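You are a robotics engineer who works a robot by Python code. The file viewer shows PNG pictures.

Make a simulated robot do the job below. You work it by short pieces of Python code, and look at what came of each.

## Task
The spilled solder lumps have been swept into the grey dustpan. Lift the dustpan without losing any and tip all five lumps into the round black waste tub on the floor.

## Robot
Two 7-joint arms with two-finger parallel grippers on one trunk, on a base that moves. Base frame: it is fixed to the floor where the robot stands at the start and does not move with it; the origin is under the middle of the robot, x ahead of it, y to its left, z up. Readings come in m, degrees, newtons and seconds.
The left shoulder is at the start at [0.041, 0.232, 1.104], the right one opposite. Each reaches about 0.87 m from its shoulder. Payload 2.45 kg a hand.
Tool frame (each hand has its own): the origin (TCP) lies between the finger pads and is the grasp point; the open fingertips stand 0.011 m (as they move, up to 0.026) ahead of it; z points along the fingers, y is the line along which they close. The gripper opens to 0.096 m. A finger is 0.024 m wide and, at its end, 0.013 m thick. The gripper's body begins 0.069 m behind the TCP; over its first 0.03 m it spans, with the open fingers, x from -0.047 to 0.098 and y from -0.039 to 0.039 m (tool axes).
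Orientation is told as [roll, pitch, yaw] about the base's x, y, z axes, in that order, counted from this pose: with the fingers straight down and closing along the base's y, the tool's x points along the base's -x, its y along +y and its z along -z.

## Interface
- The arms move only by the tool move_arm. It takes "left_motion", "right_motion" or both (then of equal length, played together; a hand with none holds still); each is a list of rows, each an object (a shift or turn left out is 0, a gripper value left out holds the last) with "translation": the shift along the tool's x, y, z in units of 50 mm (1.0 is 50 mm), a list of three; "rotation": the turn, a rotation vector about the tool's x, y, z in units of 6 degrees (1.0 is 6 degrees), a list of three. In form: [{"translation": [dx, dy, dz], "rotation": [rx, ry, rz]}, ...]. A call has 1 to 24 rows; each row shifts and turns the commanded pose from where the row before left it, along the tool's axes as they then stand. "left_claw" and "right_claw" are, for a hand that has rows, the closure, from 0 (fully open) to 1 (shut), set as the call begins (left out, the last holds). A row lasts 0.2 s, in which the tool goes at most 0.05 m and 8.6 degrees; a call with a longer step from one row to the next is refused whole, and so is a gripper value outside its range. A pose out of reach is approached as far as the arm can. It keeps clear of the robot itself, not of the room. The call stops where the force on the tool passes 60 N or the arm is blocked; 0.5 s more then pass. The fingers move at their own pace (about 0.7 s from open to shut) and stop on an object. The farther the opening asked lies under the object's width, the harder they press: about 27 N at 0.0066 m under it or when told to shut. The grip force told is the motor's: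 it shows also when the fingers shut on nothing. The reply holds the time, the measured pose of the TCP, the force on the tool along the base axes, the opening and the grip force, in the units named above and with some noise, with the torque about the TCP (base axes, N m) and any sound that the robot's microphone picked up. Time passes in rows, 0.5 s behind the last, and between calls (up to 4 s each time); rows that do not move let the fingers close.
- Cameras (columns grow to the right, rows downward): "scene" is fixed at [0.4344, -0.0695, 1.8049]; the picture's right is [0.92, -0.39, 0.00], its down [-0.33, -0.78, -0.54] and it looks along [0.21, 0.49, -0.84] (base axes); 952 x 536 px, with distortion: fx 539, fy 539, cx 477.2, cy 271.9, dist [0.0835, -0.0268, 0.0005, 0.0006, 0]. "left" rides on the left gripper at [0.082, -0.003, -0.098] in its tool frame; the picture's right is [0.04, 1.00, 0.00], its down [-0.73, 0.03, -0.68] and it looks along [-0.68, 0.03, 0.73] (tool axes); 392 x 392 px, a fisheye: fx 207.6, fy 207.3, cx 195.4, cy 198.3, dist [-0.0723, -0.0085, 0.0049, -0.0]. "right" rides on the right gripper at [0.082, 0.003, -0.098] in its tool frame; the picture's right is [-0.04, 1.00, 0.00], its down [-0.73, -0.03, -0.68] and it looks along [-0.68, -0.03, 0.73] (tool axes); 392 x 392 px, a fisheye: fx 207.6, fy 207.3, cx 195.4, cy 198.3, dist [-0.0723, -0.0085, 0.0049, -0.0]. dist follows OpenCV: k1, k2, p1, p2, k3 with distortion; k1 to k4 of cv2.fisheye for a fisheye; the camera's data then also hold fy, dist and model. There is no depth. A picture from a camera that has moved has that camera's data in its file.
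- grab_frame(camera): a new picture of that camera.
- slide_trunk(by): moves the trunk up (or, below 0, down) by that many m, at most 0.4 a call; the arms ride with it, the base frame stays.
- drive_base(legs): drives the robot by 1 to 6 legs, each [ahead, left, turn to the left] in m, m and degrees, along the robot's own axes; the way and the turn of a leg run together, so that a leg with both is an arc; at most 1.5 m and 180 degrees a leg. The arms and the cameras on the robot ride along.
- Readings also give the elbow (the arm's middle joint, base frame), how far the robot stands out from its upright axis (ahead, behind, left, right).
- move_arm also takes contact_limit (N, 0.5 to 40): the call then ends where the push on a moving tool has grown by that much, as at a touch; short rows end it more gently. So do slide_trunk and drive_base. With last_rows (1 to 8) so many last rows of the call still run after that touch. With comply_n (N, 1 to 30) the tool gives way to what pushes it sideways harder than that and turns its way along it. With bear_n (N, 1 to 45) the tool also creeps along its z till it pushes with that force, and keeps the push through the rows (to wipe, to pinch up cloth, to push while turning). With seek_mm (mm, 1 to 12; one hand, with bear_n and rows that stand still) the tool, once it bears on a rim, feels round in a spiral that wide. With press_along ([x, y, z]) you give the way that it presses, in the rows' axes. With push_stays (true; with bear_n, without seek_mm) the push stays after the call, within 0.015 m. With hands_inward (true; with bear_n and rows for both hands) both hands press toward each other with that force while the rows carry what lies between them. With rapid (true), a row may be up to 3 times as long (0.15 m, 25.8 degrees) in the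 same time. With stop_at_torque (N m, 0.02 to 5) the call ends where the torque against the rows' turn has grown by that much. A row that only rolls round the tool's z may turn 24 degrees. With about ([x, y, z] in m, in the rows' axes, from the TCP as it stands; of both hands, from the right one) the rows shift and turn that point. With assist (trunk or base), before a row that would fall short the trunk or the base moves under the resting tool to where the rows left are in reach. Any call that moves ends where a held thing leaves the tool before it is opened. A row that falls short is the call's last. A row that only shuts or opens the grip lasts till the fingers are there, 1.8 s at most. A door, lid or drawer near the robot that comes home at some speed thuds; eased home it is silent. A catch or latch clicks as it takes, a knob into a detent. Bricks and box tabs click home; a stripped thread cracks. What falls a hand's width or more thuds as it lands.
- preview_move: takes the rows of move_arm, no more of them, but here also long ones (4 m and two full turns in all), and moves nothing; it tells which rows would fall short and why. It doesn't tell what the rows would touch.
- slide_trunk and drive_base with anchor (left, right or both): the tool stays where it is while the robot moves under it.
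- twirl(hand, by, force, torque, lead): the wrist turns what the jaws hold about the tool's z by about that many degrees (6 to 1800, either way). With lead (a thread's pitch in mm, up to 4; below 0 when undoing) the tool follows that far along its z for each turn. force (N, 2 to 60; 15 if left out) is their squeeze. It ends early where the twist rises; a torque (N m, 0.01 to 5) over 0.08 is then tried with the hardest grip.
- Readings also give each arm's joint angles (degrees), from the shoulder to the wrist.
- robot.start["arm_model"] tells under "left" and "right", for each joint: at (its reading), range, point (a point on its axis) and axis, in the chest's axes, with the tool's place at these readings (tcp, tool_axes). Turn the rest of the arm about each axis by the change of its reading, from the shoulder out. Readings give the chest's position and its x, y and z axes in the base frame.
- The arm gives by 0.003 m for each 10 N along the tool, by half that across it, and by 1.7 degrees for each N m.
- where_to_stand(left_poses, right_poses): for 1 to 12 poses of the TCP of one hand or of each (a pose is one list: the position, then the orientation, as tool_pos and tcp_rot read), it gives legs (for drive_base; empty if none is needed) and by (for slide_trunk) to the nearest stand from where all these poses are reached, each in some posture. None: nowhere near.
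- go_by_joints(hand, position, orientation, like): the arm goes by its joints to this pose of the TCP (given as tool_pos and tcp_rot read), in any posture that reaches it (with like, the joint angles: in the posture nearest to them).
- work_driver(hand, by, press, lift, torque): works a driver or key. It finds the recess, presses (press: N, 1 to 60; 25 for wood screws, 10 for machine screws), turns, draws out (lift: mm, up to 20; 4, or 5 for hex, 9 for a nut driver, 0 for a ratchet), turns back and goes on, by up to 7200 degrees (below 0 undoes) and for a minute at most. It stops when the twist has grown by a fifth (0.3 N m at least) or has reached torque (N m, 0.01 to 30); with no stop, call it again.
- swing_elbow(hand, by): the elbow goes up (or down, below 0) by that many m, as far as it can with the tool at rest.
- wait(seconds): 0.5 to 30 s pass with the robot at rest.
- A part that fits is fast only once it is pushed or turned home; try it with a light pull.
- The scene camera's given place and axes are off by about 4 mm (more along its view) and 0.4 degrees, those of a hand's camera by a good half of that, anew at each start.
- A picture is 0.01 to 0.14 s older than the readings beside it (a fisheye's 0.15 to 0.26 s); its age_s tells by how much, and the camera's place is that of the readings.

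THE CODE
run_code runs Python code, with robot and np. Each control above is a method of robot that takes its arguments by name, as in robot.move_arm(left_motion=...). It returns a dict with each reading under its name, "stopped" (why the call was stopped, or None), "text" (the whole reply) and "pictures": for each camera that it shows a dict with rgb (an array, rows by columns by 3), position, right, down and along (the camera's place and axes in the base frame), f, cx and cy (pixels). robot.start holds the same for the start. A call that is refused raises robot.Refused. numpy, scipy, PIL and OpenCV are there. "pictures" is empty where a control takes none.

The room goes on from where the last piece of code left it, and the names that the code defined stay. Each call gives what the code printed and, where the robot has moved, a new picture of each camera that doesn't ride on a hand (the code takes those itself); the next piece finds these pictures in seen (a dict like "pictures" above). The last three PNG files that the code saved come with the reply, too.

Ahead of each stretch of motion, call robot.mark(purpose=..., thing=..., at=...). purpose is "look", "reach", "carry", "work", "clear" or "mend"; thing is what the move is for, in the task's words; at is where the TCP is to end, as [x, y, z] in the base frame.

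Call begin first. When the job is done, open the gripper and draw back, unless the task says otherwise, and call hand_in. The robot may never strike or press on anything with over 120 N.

Request:
begin()

```text
The code runs in /workdir/runs/start0.
clock: 0.0
left_tool_pos: [0.4926, 0.3432, 0.9974]
left_tcp_rot: [0.0, 0.0, 0.0]
left_force: [-0.3, 0.0, -0.3]
left_ft_torque: [0.0, 0.02, -0.01]
left_finger_gap: 0.0959
left_gripper_force: 0.0
left_joint angles: [82.4, 56.6, -54.2, 100.2, 86.5, -115.3, 40.5]
left_elbow: [0.2499, 0.5067, 1.0705]
right_tool_pos: [0.4432, -0.0925, 0.9959]
right_tcp_rot: [-0.2, 0.0, 0.0]
right_force: [0.5, -0.5, -0.3]
right_ft_torque: [0.0, -0.02, 0.03]
right_finger_gap: 0.096
right_gripper_force: 0.0
right_joint angles: [87.1, 28.1, -61.8, 109.3, -89.7, 115.2, -100.7]
right_elbow: [0.3559, -0.3701, 1.0715]
trunk travel left (down, up): [-0.273, 0.294]
robot x, y, heading: [-0.0023, 0.0018, -0.1]
stands out: [0.546, 0.275, 0.586, 0.442]
chest position: [0.0266, 0.0007, 1.1046]
chest axes: [[0.9945, -0.0002, -0.105], [0.0, 1.0, -0.0015], [0.105, 0.0014, 0.9945]]
at 0 s; pictures: scene
```

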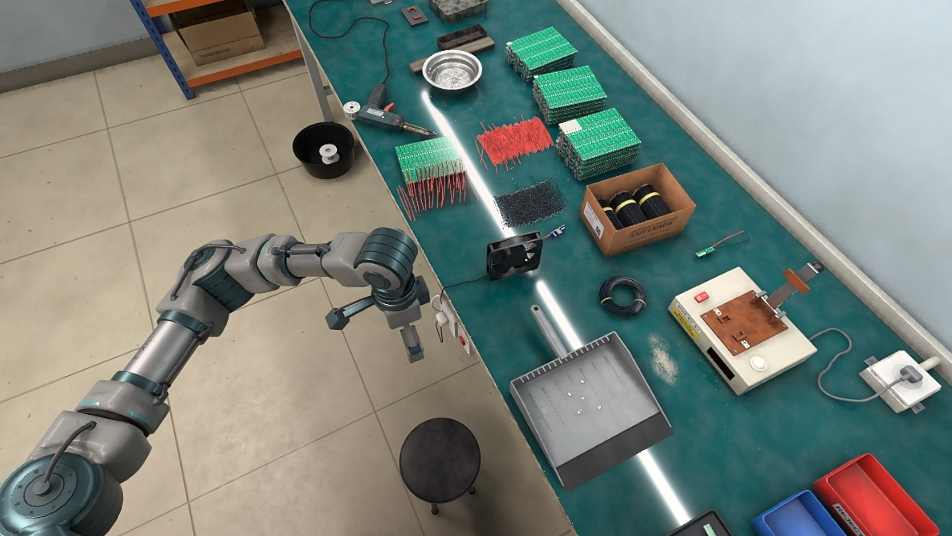

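```python
import cv2, json
from PIL import Image
print(robot.start.keys())
print(robot.start['text'])
print(robot.start['arm_model'])
P={}
for c in ['scene','left','right']:
    r=robot.grab_frame(camera=c)
    P[c]=r['pictures'][c]
    print(c,{k:v for k,v in P[c].items() if k!='rgb'})
im=Image.fromarray(P['scene']['rgb'])
im.resize((1904,1072),Image.LANCZOS).save('scene0.png')
Image.fromarray(P['left']['rgb']).resize((784,784),Image.LANCZOS).save('left0.png')
Image.fromarray(P['right']['rgb']).resize((784,784),Image.LANCZOS).save('right0.png')
```

```text
dict_keys(['stopped', 'text', 'clock', 'left_tool_pos', 'left_tcp_rot', 'left_force', 'left_ft_torque', 'left_finger_gap', 'left_gripper_force', 'left_joint angles', 'left_elbow', 'right_tool_pos', 'right_tcp_rot', 'right_force', 'right_ft_torque', 'right_finger_gap', 'right_gripper_force', 'right_joint angles', 'right_elbow', 'trunk travel left (down, up)', 'robot x, y, heading', 'stands out', 'chest position', 'chest axes', 'pictures', 'arm_model'])
clock: 0.0
left_tool_pos: [0.4926, 0.3432, 0.9974]
left_tcp_rot: [0.0, 0.0, 0.0]
left_force: [-0.3, 0.0, -0.3]
left_ft_torque: [0.0, 0.02, -0.01]
left_finger_gap: 0.0959
left_gripper_force: 0.0
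left_joint angles: [82.4, 56.6, -54.2, 100.2, 86.5, -115.3, 40.5]
left_elbow: [0.2499, 0.5067, 1.0705]
right_tool_pos: [0.4432, -0.0925, 0.9959]
right_tcp_rot: [-0.2, 0.0, 0.0]
right_force: [0.5, -0.5, -0.3]
right_ft_torque: [0.0, -0.02, 0.03]
right_finger_gap: 0.096
right_gripper_force: 0.0
right_joint angles: [87.1, 28.1, -61.8, 109.3, -89.7, 115.2, -100.7]
right_elbow: [0.3559, -0.3701, 1.0715]
trunk travel left (down, up): [-0.273, 0.294]
robot x, y, heading: [-0.0023, 0.0018, -0.1]
stands out: [0.546, 0.275, 0.586, 0.442]
chest position: [0.0266, 0.0007, 1.1046]
chest axes: [[0.9945, -0.0002, -0.105], [0.0, 1.0, -0.0015], [0.105, 0.0014, 0.9945]]
{'left': {'at': [82.37, 56.63, -54.15, 100.24, 86.45, -115.28, 40.46], 'range': [[-66.0, 170.0], [-23.0, 147.0], [-147.0, 147.0], [2.0, 144.0], [-164.0, 164.0], [-115.0, 115.0], [-172.0, 172.0]], 'point': [[0.0148, 0.1598, 0.0011], [0.0148, 0.2308, 0.0012], [0.071, 0.3168, -0.0059], [0.2247, 0.5039, -0.0076], [0.3097, 0.4669, 0.0435], [0.4471, 0.3402, 0.1507], [0.4531, 0.3404, 0.0961]], 'axis': [[0.0002, -1.0, -0.0014], [0.1282, -0.0014, 0.9917], [-0.5454, -0.8353, 0.0693], [0.3812, -0.3209, -0.867], [-0.6376, 0.5879, -0.4979], [-0.6446, -0.761, -0.0731], [-0.1092, -0.003, 0.994]], 'slides': [False, False, False, False, False, False, False], 'tcp': [0.4696, 0.3408, -0.0546], 'tool_axes': [[-0.994, -0.0002, -0.1092], [-0.0005, 1.0, 0.003], [0.1092, 0.003, -0.994]]}, 'right': {'at': [87.05, 28.06, -61.78, 109.31, -89.74, 115.17, -100.66], 'range': [[-66.0, 170.0], [-23.0, 147.0], [-147.0, 147.0], [2.0, 144.0], [-164.0, 164.0], [-115.0, 115.0], [-172.0, 172.0]], 'point': [[0.0149, -0.163, 0.0006], [0.0149, -0.234, 0.0005], [0.1057, -0.2824, -0.0038], [0.3307, -0.3717, -0.0001], [0.3726, -0.2873, 0.0481], [0.3984, -0.0958, 0.1434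], [0.4044, -0.0958, 0.0888]], 'axis': [[0.0002, -1.0, -0.0014], [-0.0469, 0.0014, -0.9989], [0.8816, -0.4702, -0.0421], [-0.1808, -0.4186, 0.89], [0.12, 0.8887, 0.4424], [-0.977, 0.1849, -0.1065], [0.1086, 0.0017, -0.9941]], 'slides': [False, False, False, False, False, False, False], 'tcp': [0.4209, -0.0955, -0.0619], 'tool_axes': [[-0.9941, -0.0001, -0.1086], [-0.0002, 1.0, 0.0017], [0.1086, 0.0017, -0.9941]]}}
scene {'position': array([ 0.4344, -0.0695,  1.8049]), 'right': array([ 0.9207, -0.3902,  0.    ]), 'down': array([-0.3294, -0.7773, -0.536 ]), 'along': array([ 0.2091,  0.4935, -0.8442]), 'f': 539.0, 'cx': 477.2, 'cy': 271.9, 'fy': 539.0, 'dist': array([ 0.0835, -0.0268,  0.0005,  0.0006,  0.    ]), 'model': 'radial', 'age_s': 0.064}
left {'position': array([0.4075, 0.3411, 1.0953]), 'right': array([-0.0397,  0.9992,  0.001 ]), 'down': array([0.7341, 0.0286, 0.6785]), 'along': array([ 0.6779,  0.0277, -0.7346]), 'f': 207.6, 'cx': 195.4, 'cy': 198.3, 'fy': 207.3, 'dist': array([-0.0723, -0.0085,  0.0049, -0.    ]), 'model': 'fisheye', 'age_s': 0.194}
right {'position': array([ 0.36  , -0.0898,  1.0938]), 'right': array([ 0.04  ,  0.9992, -0.0022]), 'down': array([ 0.7336, -0.0278,  0.679 ]), 'along': array([ 0.6784, -0.0287, -0.7341]), 'f': 207.6, 'cx': 195.4, 'cy': 198.3, 'fy': 207.3, 'dist': array([-0.0723, -0.0085,  0.0049, -0.    ]), 'model': 'fisheye', 'age_s': 0.188}
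at 0 s; pictures: scene0.png, left0.png, right0.png
```

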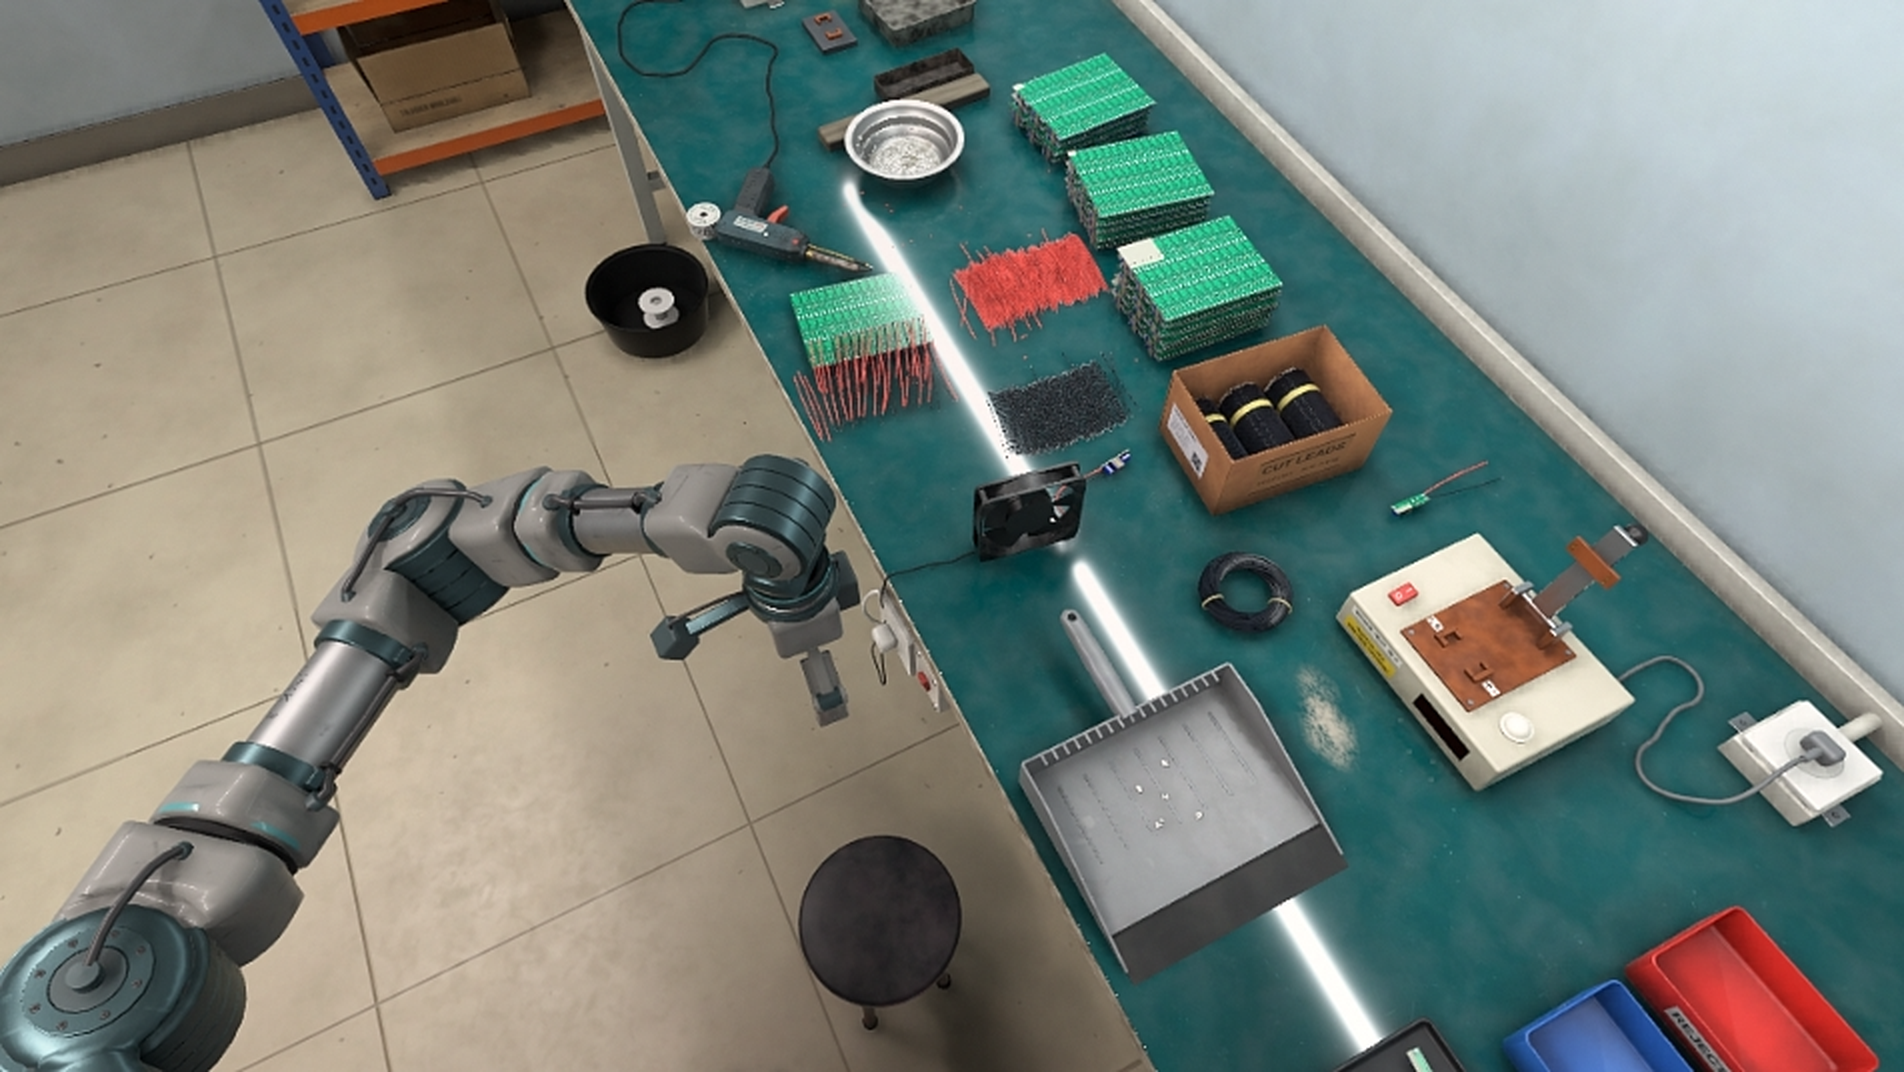

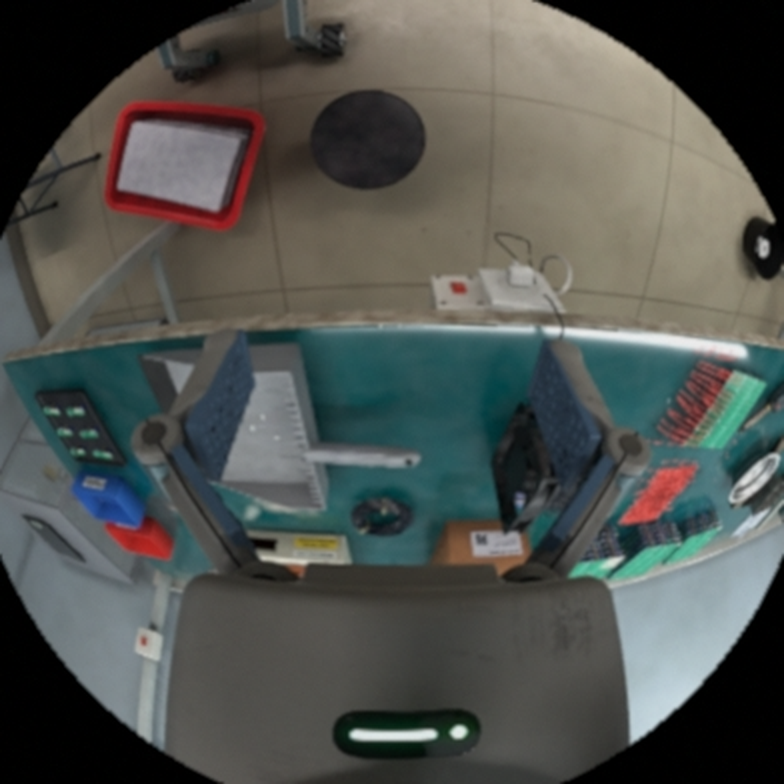

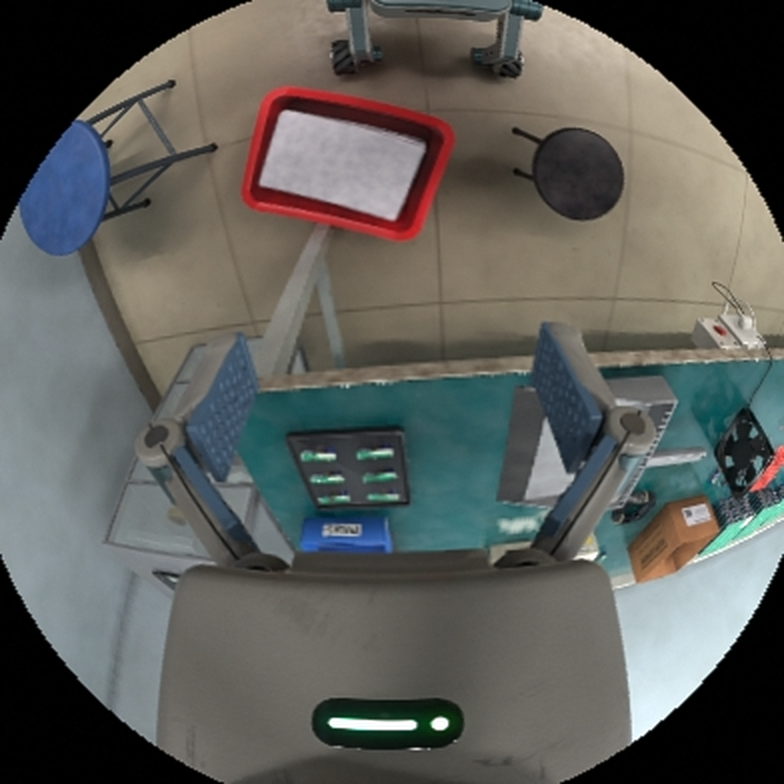

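```python
from scipy.spatial.transform import Rotation as Rot
def Kmat(p): return np.array([[p['f'],0,p['cx']],[0,p.get('fy',p['f']),p['cy']],[0,0,1.]])
def Rcam(p): return np.array([p['right'],p['down'],p['along']]).T
def ray(p,u,v):
    pt=np.array([[[u,v]]],float)
    if p['model']=='fisheye':
        xd=(u-p['cx'])/p['f']; yd=(v-p['cy'])/p['fy']; td=np.hypot(xd,yd); th=td; k=p['dist']
        for i in range(30):
            f=th*(1+k[0]*th**2+k[1]*th**4+k[2]*th**6+k[3]*th**8)-td
            df=1+3*k[0]*th**2+5*k[1]*th**4+7*k[2]*th**6+9*k[3]*th**8
            th-=f/df
        d=np.array([np.sin(th)*xd/td,np.sin(th)*yd/td,np.cos(th)])
    else:
        n=cv2.undistortPoints(pt,Kmat(p),np.array(p['dist']))[0,0]
        d=np.array([n[0],n[1],1.]); d/=np.linalg.norm(d)
    return np.array(p['position']),Rcam(p)@d
def proj(p,X):
    X=np.atleast_2d(np.array(X,float)); c=(X-p['position'])@Rcam(p)
    if p['model']=='fisheye':
        r=np.hypot(c[:,0],c[:,1]); th=np.arctan2(r,c[:,2]); k=p['dist']
        td=th*(1+k[0]*th**2+k[1]*th**4+k[2]*th**6+k[3]*th**8)
        return np.c_[p['f']*td*c[:,0]/r+p['cx'],p['fy']*td*c[:,1]/r+p['cy']]
    o,_=cv2.projectPoints(c,np.zeros(3),np.zeros(3),Kmat(p),np.array(p['dist']))
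    return o[:,0]
def onz(p,u,v,z):
    o,d=ray(p,u,v); return o+d*(z-o[2])/d[2]
def tri(obs):
    A=np.zeros((3,3));b=np.zeros(3);rs=[]
    for p,u,v in obs:
        o,d=ray(p,u,v);M=np.eye(3)-np.outer(d,d);A+=M;b+=M@o;rs.append((o,M))
    X=np.linalg.solve(A,b)
    return X,[float(np.linalg.norm(M@(X-o))) for o,M in rs]
from PIL import ImageDraw
def crop(p,x0,y0,x1,y1,s,name,pts=None,step=10,gain=1.0):
    rgb=p['rgb']
    if gain!=1.0: rgb=(255*(rgb/255.)**(1/gain)).astype(np.uint8)
    im=Image.fromarray(rgb).crop((x0,y0,x1,y1)).resize(((x1-x0)*s,(y1-y0)*s),Image.BICUBIC)
    d=ImageDraw.Draw(im)
    for x in range((x0//step+1)*step,x1,step):
        X=(x-x0+.5)*s; d.line([X,0,X,8],fill='yellow'); d.text((X-8,10),str(x),fill='yellow')
    for y in range((y0//step+1)*step,y1,step):
        Y=(y-y0+.5)*s; d.line([0,Y,8,Y],fill='yellow'); d.text((10,Y-5),str(y),fill='yellow')
    if pts is not None:
        for u,v in pts:
            X=(u-x0+.5)*s;Y=(v-y0+.5)*s; d.ellipse([X-2,Y-2,X+2,Y+2],fill='red')
    im.save(name)
def avg(cam,n=6):
    ps=[robot.grab_frame(camera=cam)['pictures'][cam] for i in range(n)]
    q=dict(ps[-1]); q['rgb']=np.mean([p['rgb'] for p in ps],0).astype(np.uint8); return q
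np.set_printoptions(precision=4,suppress=True)
P={c:avg(c) for c in ['scene','left','right']}
crop(P['scene'],490,290,690,500,5,'a.png')
crop(P['left'],60,150,230,280,7,'b.png')
crop(P['right'],235,170,375,280,7,'c.png')
```

```text
at 0 s; pictures: a.png, b.png, c.png
```

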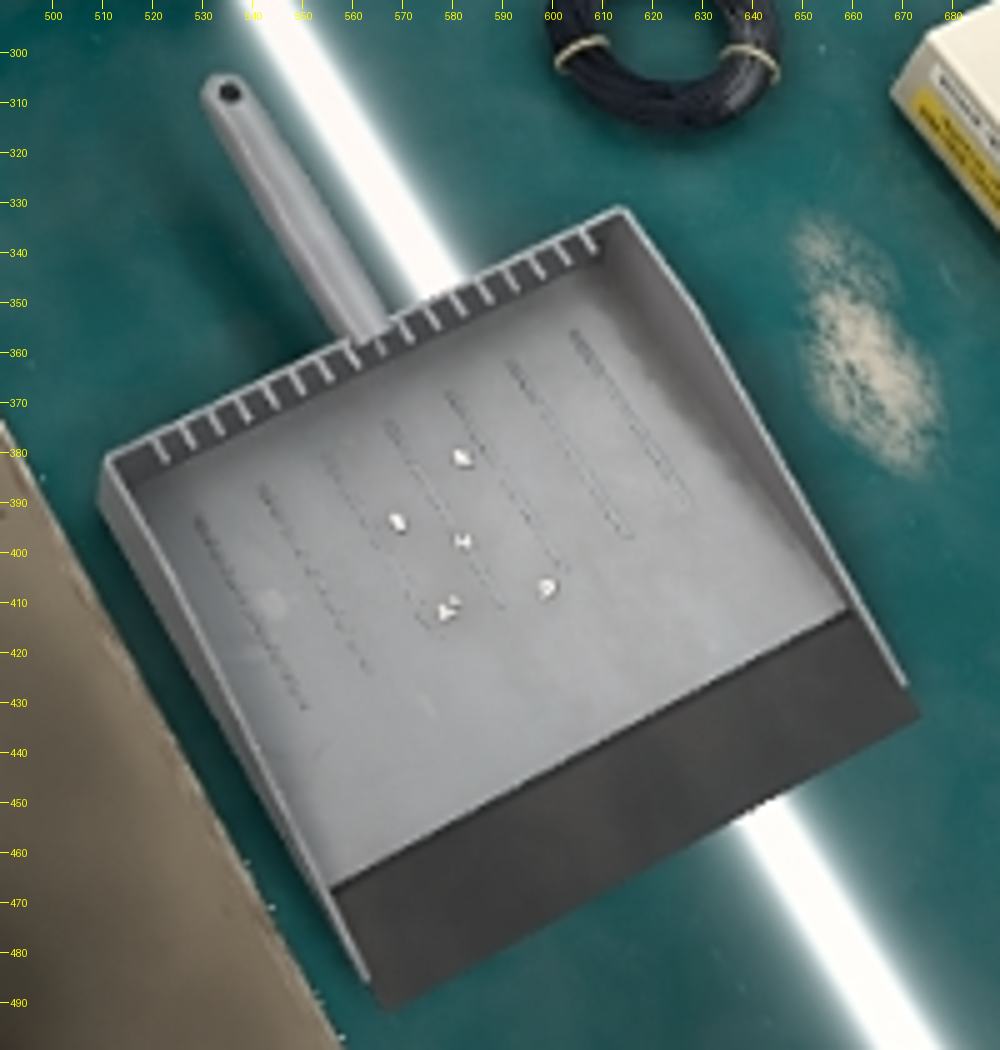

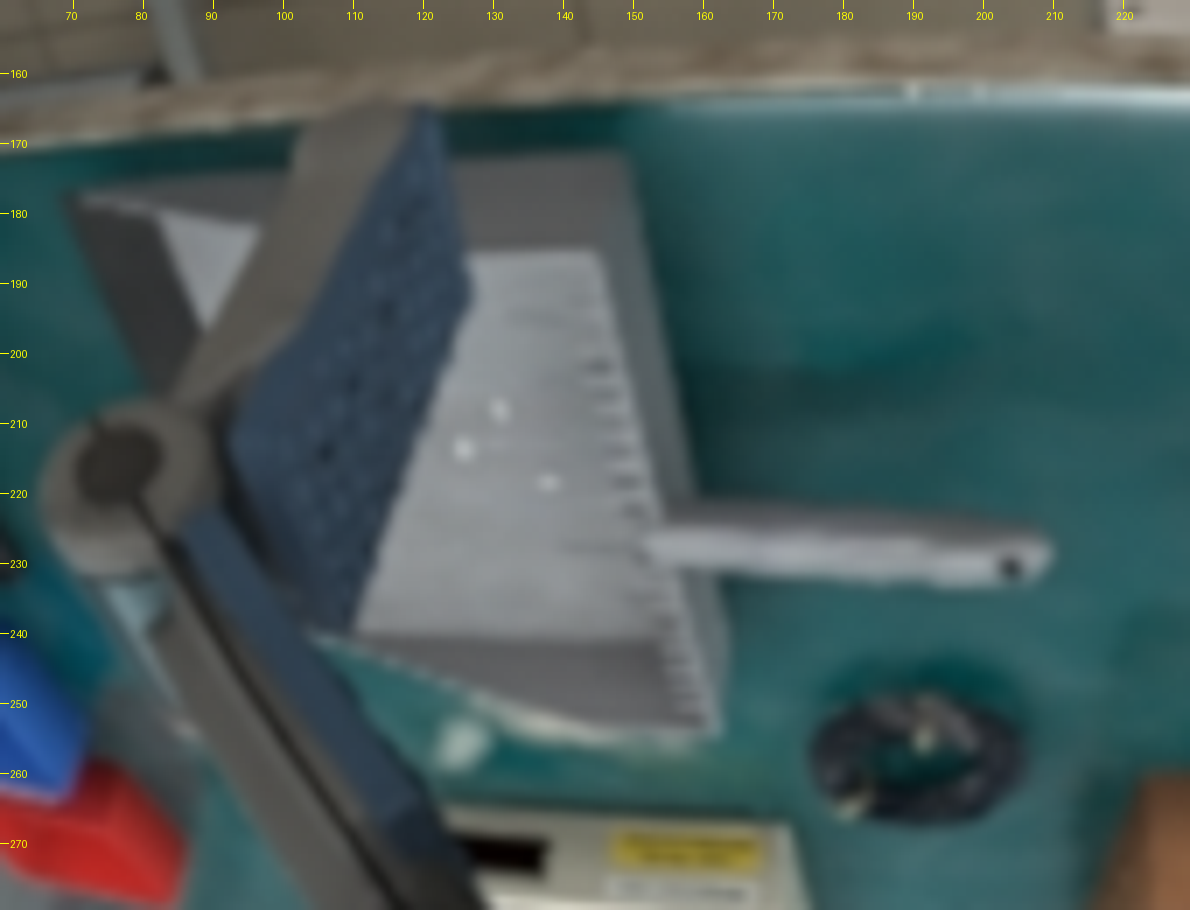

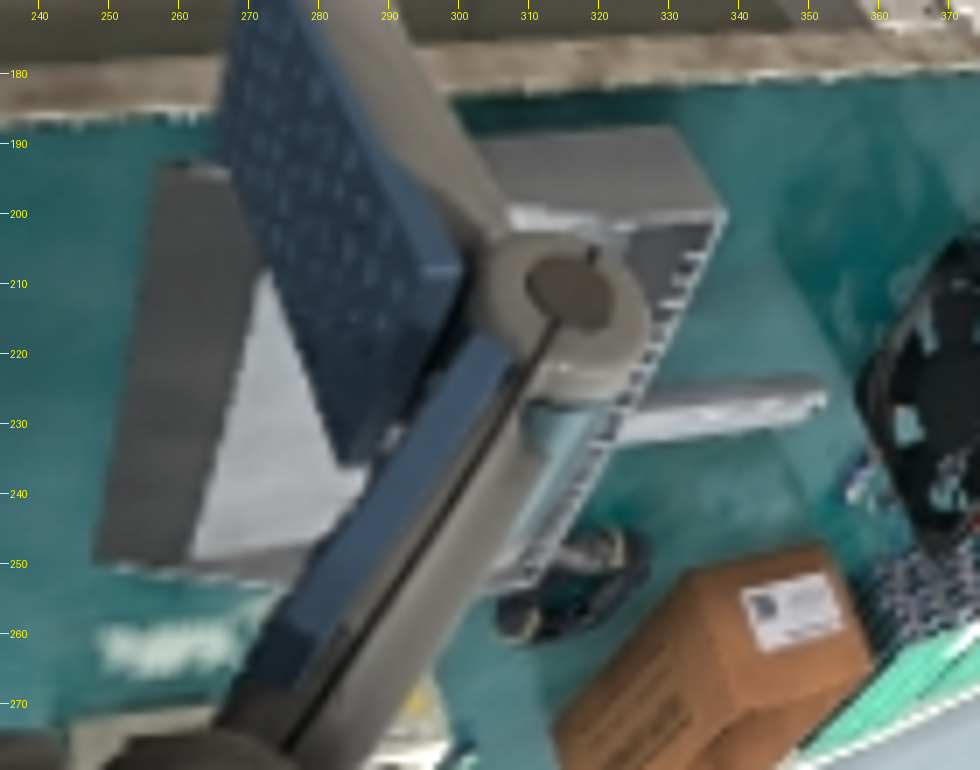

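```python
S,L,R_=P['scene'],P['left'],P['right']
pts={
'hole':[(S,535.5,308),(L,203.8,230.5),(R_,350.5,226.7)],
'root top':[(S,563.5,356),(L,152.5,227.5)],
'back near top':[(S,511,381),(L,144.5,185.5),(R_,338,200)],
'back far top':[(S,614,331.3),(L,162,254.5),(R_,311,253)],
'back near bot':[(S,509,390),(L,149,171),(R_,330.5,187.5)],
'lip near':[(S,567,492),(L,68,177.5),(R_,257,193)],
'lip far':[(S,673.5,432.5),(R_,247.7,250)],
'lump1':[(S,581.8,381),(L,137.7,218.4)],
'lump2':[(S,569,394),(L,130.8,208)],
'lump3':[(S,582,397.7),(L,125.8,213.6)],
}
X={}
for k,o in pts.items():
    X[k],e=tri(o); print(k,X[k],np.array(e))
crop(S,280,105,370,195,10,'a.png',gain=1.8)
crop(L,352,90,392,160,14,'b.png',gain=1.5)
crop(S,470,210,580,320,9,'c.png',gain=1.5)
```

```text
hole [0.7626 0.3758 0.8089] [0.0076 0.0041 0.0064]
root top [0.7595 0.2618 0.8134] [0.0009 0.0009]
back near top [0.6502 0.2557 0.7986] [0.0065 0.0015 0.0057]
back far top [0.8876 0.2702 0.801 ] [0.0057 0.0017 0.0055]
back near bot [0.6493 0.2557 0.7515] [0.007  0.0021 0.0062]
lip near [0.6639 0.0424 0.7526] [0.0055 0.0026 0.0053]
lip far [0.9006 0.0573 0.7523] [0.0062 0.0062]
lump1 [0.7825 0.2152 0.7686] [0.0008 0.0008]
lump2 [0.7473 0.2027 0.7669] [0.0004 0.0004]
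lump3 [0.767  0.186  0.7676] [0.0003 0.0003]
at 0 s; pictures: a.png, b.png, c.png
```

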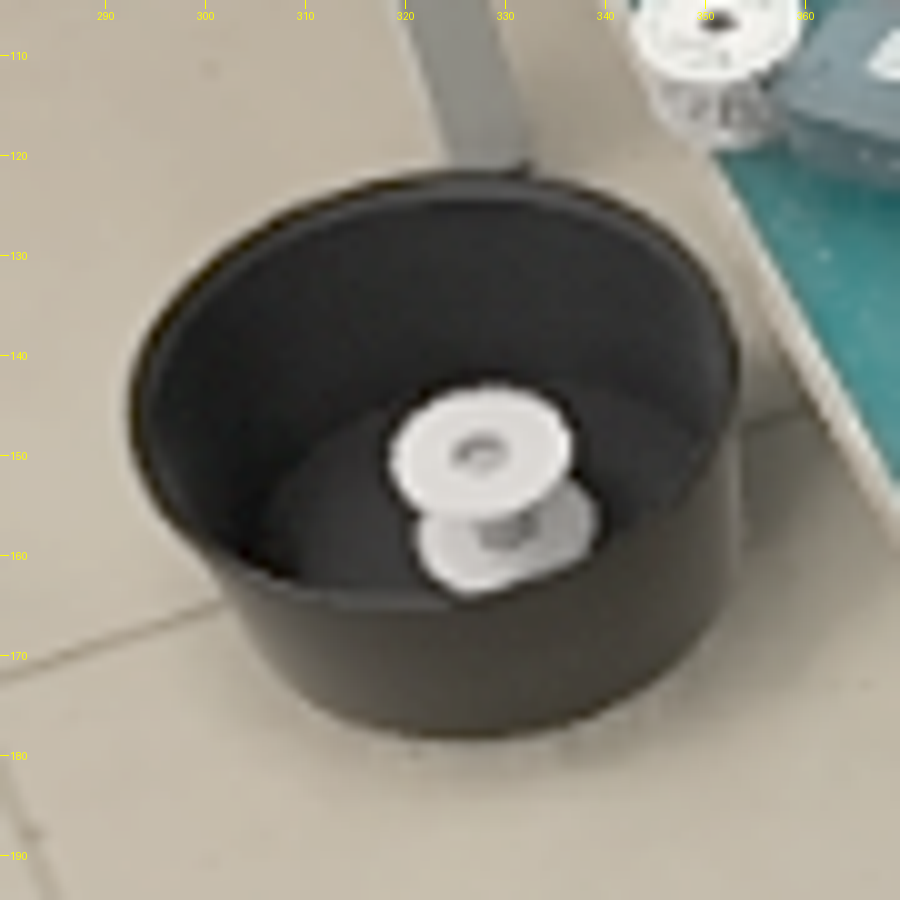

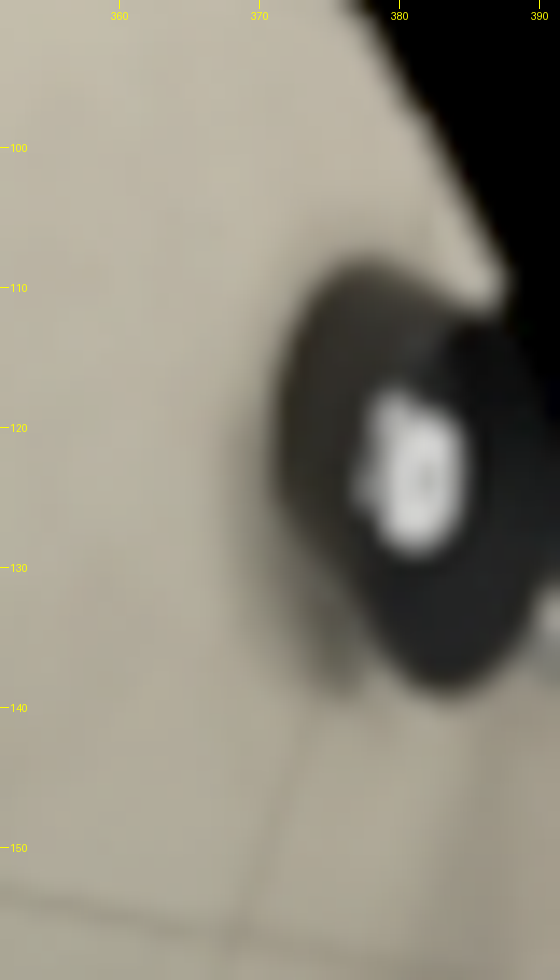

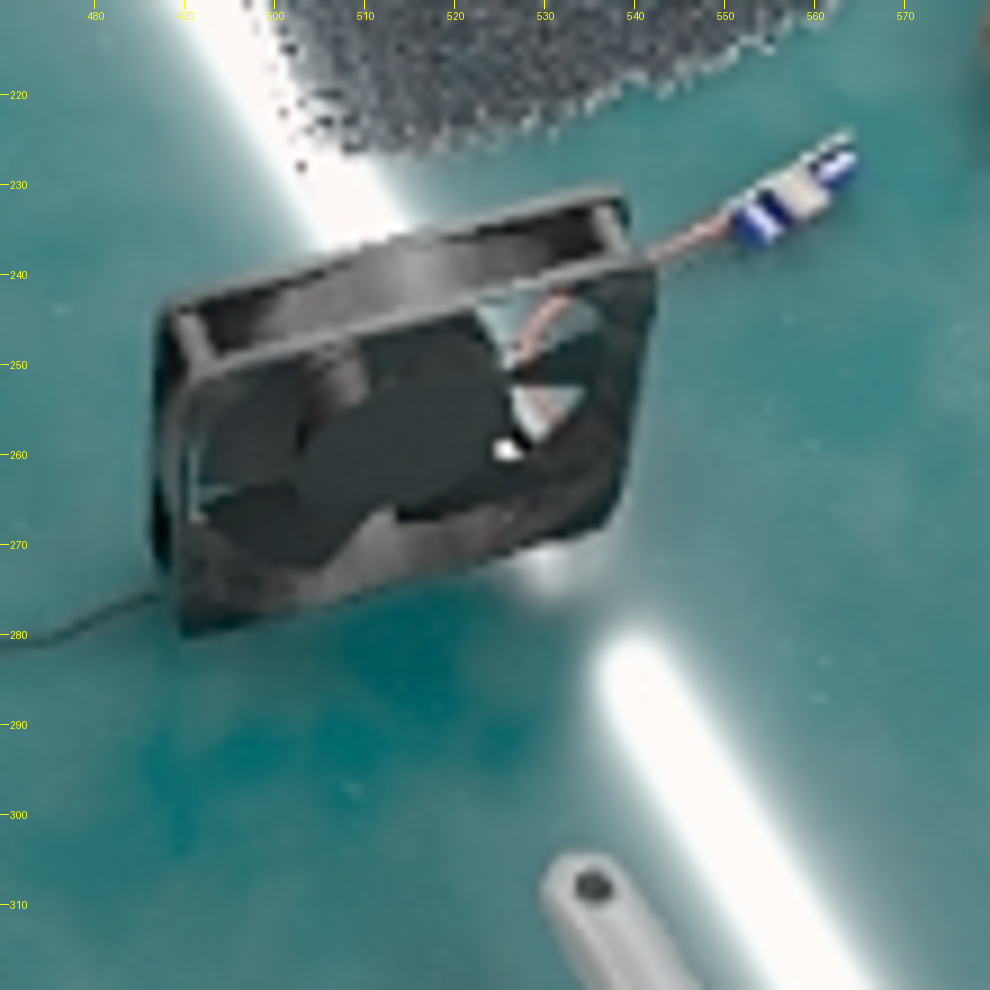

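```python
from scipy.optimize import least_squares
print('hole SL',tri([(S,535.5,308),(L,203.8,230.5)]))
for k in ['back near top','back far top','back near bot','lip near']:
    print(k,tri(pts[k][:2]))
print('spool top',tri([(S,327.6,149.7),(L,382,123.7)]))
rim=[(292.4,146),(294.5,138),(300,131.5),(310,124.8),(320,121.8),(330,121.5),(340,124.3),(348,130),(352.5,136),(353.7,142),(294.5,154),(299,159.3),(310,164.6),(320,165.5)]
bot=[(307,172),(312,175.5),(320,178),(327,178.6),(335,177.3),(343,173.7),(349,168.7)]
def res(q):
    cx,cy,h,r1,r0=q
    return [np.linalg.norm(onz(S,u,v,h)[:2]-[cx,cy])-r1 for u,v in rim]+[np.linalg.norm(onz(S,u,v,0)[:2]-[cx,cy])-r0 for u,v in bot]
o=least_squares(res,[.45,1.9,.15,.14,.12]);print('tub',o.x,np.round(o.fun,3))
print('fan bottom',onz(S,489.5,280,.76),onz(S,537,268,.76),'top',onz(S,490,251,.88),onz(S,542,238.5,.88),onz(S,488,244,.88))
print('stool',tri([(S,440,460),(L,184,69.5),(R_,289,86.5)]))
for z in [.45]: print([onz(S,u,v,z) for u,v in [(400,460),(480,460),(440,418),(440,503)]])
print('bench edge',[onz(S,u,v,.76) for u,v in [(577,536),(490,374),(351,120),(284,0)]])
print('leg',onz(S,331,125,0), 'shelf',onz(S,190,99,0))
print('plug',tri([(S,441,319),(L,260,137)]),'switch',tri([(S,462,341),(L,229,144),(R_,360,165.5)]))
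print('wheels',[onz(R_,u,v,.05) for u,v in [(172,29),(255,30)]])
print('red bin',[tri([(L,)+a,(R_,)+b]) for a,b in [((132,58),(226,63)),((116,113),(205,118)),((54,100),(122,100)),((63,52),(137,45))]])
```

```text
hole SL (array([0.7533, 0.3744, 0.8224]), [0.0018981112610416857, 0.0018981112610416092])
back near top (array([0.6439, 0.2577, 0.8084]), [0.0002239038768937047, 0.00022390387689372583])
back far top (array([0.881 , 0.2719, 0.808 ]), [0.0010559675468278433, 0.0010559675468279778])
back near bot (array([0.6425, 0.2577, 0.7633]), [0.0011437164935352055, 0.0011437164935351179])
lip near (array([0.6607, 0.047 , 0.7586]), [0.0017567769521205762, 0.001756776952120581])
spool top (array([0.5125, 1.7843, 0.07  ]), [0.007296784333903324, 0.007296784333903552])
tub [0.4968 1.8007 0.1033 0.131  0.1119] [-0.002 -0.001 -0.002  0.002  0.003  0.003 -0.001 -0.004 -0.001  0.001
 -0.001 -0.     0.002  0.002  0.001 -0.    -0.001  0.001  0.001 -0.
 -0.001]
fan bottom [0.7105 0.5103 0.76  ] [0.8242 0.4974 0.76  ] top [0.7082 0.5083 0.88  ] [0.8221 0.4947 0.88  ] [0.7115 0.5263 0.88  ]
stool (array([0.4903, 0.3015, 0.272 ]), [0.008553535507021228, 0.00459808150093117, 0.004995873321963524])
[array([0.3883, 0.2999, 0.45  ]), array([0.566, 0.224, 0.45 ]), array([0.5128, 0.3567, 0.45  ]), array([0.4435, 0.1731, 0.45  ])]
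bench edge [array([ 0.6411, -0.0223,  0.76  ]), array([0.6208, 0.3035, 0.76  ]), array([0.5661, 1.1354, 0.76  ]), array([0.5231, 1.7524, 0.76  ])]
leg [0.5655 2.0145 0.    ] shelf [-0.0089  2.4365  0.    ]
plug (array([0.5791, 0.4829, 0.7157]), [0.00029363340863265003, 0.00029363340863247076]) switch (array([0.6138, 0.4242, 0.6853]), [0.007169253319894488, 0.0033674528786528032, 0.005336615533972553])
wheels [array([ 0.2251, -0.1979,  0.05  ]), array([0.2189, 0.2039, 0.05  ])]
red bin [(array([0.4308, 0.0457, 0.1092]), [0.0019655210808047145, 0.001965521080804715]), (array([ 0.729 , -0.0585,  0.1063]), [0.002074831878643792, 0.002074831878643828]), (array([ 0.5808, -0.4698,  0.1067]), [0.0029314753048273784, 0.002931475304827103]), (array([ 0.292 , -0.354 ,  0.1274]), [0.003811810521566907, 0.003811810521566793])]
at 0 s; pictures: none, as the robot has not moved
```

```python
R0=np.diag([-1.,1,-1])
def Rof(rpy): return Rot.from_euler('xyz',rpy,degrees=True).as_matrix()@R0
def rpyof(R): return Rot.from_matrix(R@R0.T).as_euler('xyz',degrees=True)
def rows_from(p0,Ra,poses):
    rows=[];p=np.array(p0,float);R=Ra
    for q,Q in poses:
        rows.append({'translation':(R.T@(np.array(q)-p)/.05).tolist(),'rotation':(Rot.from_matrix(R.T@Q).as_rotvec(degrees=True)/6).tolist()})
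        p=np.array(q,float);R=Q
    return rows
for h in ['left','right']:
    r=robot.where_to_stand(**{h+'_poses':[[.76,.29,.805,0,0,-86],[.76,.29,.90,0,0,-86]]}); print(h,r['text'] if r else r)
st=robot.start
r=robot.preview_move(left_motion=rows_from(st['left_tool_pos'],Rof(st['left_tcp_rot']),[([.76,.29,.9],Rof([0,0,-86])),([.76,.29,.805],Rof([0,0,-86]))]));print(r['text'])
crop(R_,110,0,330,130,5,'a.png',gain=1.5)
crop(L,40,0,240,125,5,'b.png',gain=1.5)
crop(S,380,400,500,536,7,'c.png',gain=1.5)
```

```text
left legs: [[0.075, 0.0, 0.0], [0.0, 0.0, -30.0]]
by: -0.1
right legs: [[0.225, 0.15, 0.0], [0.0, 0.0, 30.0]]
by: 0.0
left hand would fall short: row 1, 2 (row 1: the arm is stretched; short by 0.063 m and 18.0 degrees; the last pose is in reach with the trunk moved by -0.25 m; with assist the robot looks for a place from which the rows are in reach)
at 0 s; pictures: scene, a.png, b.png, c.png
```

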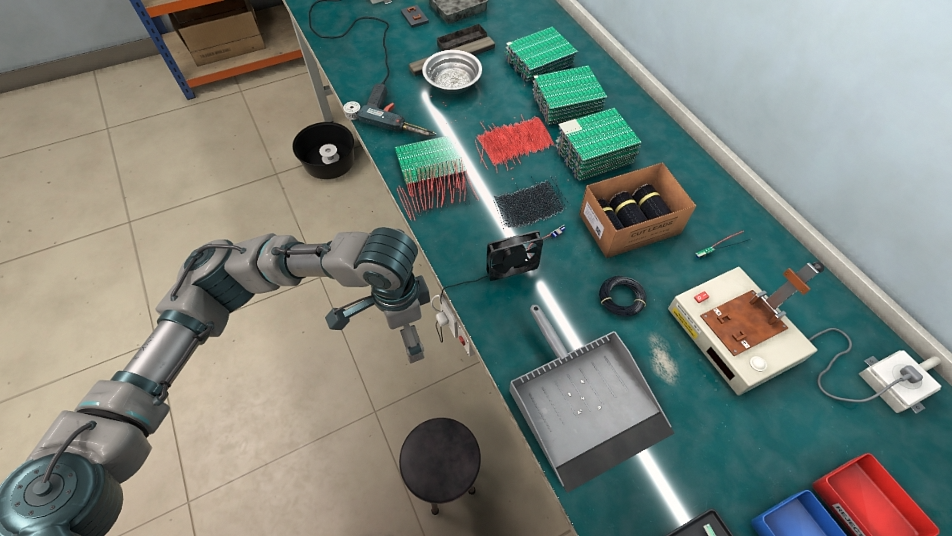

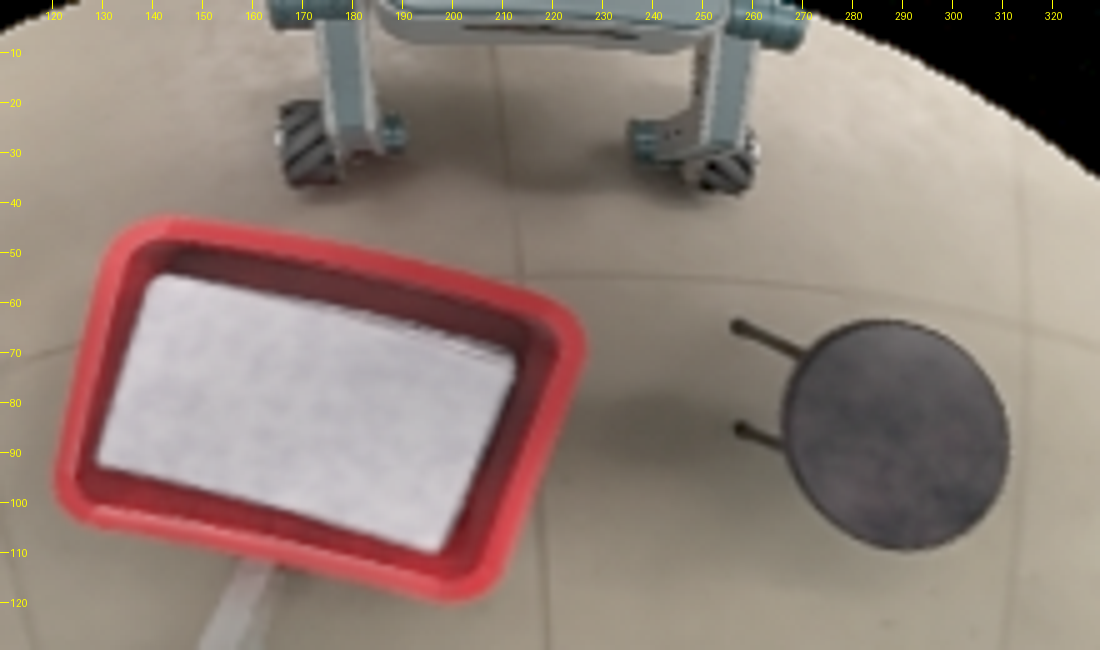

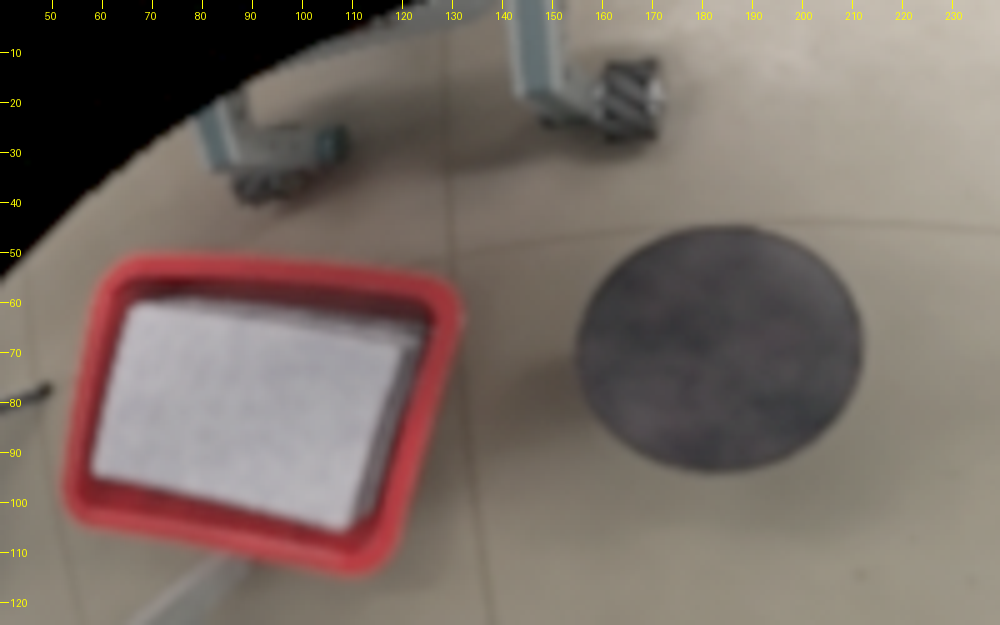

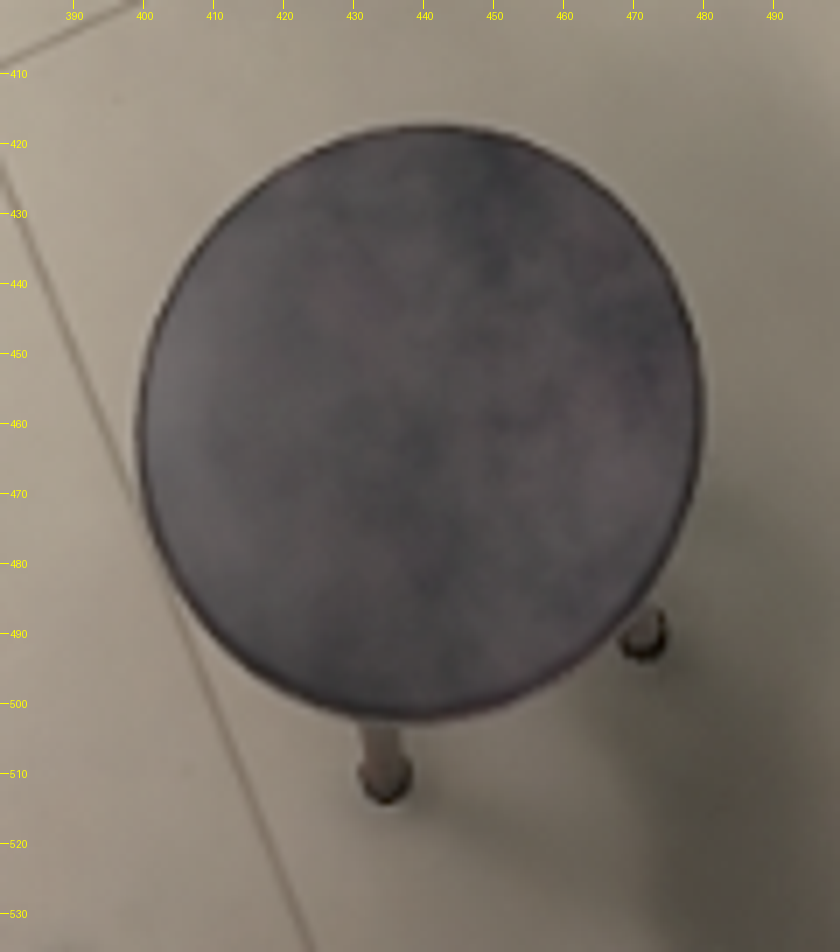

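```python
robot.mark(purpose='reach',thing='grey dustpan',at=[0.76,0.29,0.805])
r=robot.drive_base(legs=[[0.0,0.61,0],[0.16,0.10,0]]);print(r['text'])
last=r
P1={c:avg(c) for c in ['scene','left','right']}
crop(P1['right'],0,0,392,392,3,'a.png',step=20)
crop(P1['left'],0,0,392,392,3,'b.png',step=20)
```

```text
clock: 5.2
left_tool_pos: [0.651, 1.0617, 0.996]
left_tcp_rot: [-0.1, 0.1, 0.1]
left_force: [0.1, 0.0, 0.4]
left_ft_torque: [0.01, 0.02, -0.01]
left_finger_gap: 0.0959
left_gripper_force: 0.0
left_joint angles: [82.3, 56.7, -54.1, 100.2, 86.5, -115.2, 40.4]
left_elbow: [0.4109, 1.2238, 1.075]
right_tool_pos: [0.6035, 0.6261, 0.9973]
right_tcp_rot: [-0.3, 0.1, 0.1]
right_force: [-1.1, 0.0, 0.0]
right_ft_torque: [-0.02, -0.01, -0.02]
right_finger_gap: 0.096
right_gripper_force: 0.0
right_joint angles: [87.1, 28.0, -61.8, 109.2, -89.7, 115.2, -100.6]
right_elbow: [0.5217, 0.3445, 1.07]
trunk travel left (down, up): [-0.273, 0.294]
robot x, y, heading: [0.1639, 0.718, 0.2]
stands out: [0.546, 0.311, 0.587, 0.441]
chest position: [0.1869, 0.7197, 1.1061]
chest axes: [[0.9945, 0.0015, -0.1047], [-0.0017, 1.0, -0.0018], [0.1047, 0.002, 0.9945]]
at 5 s; pictures: scene, a.png, b.png
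```

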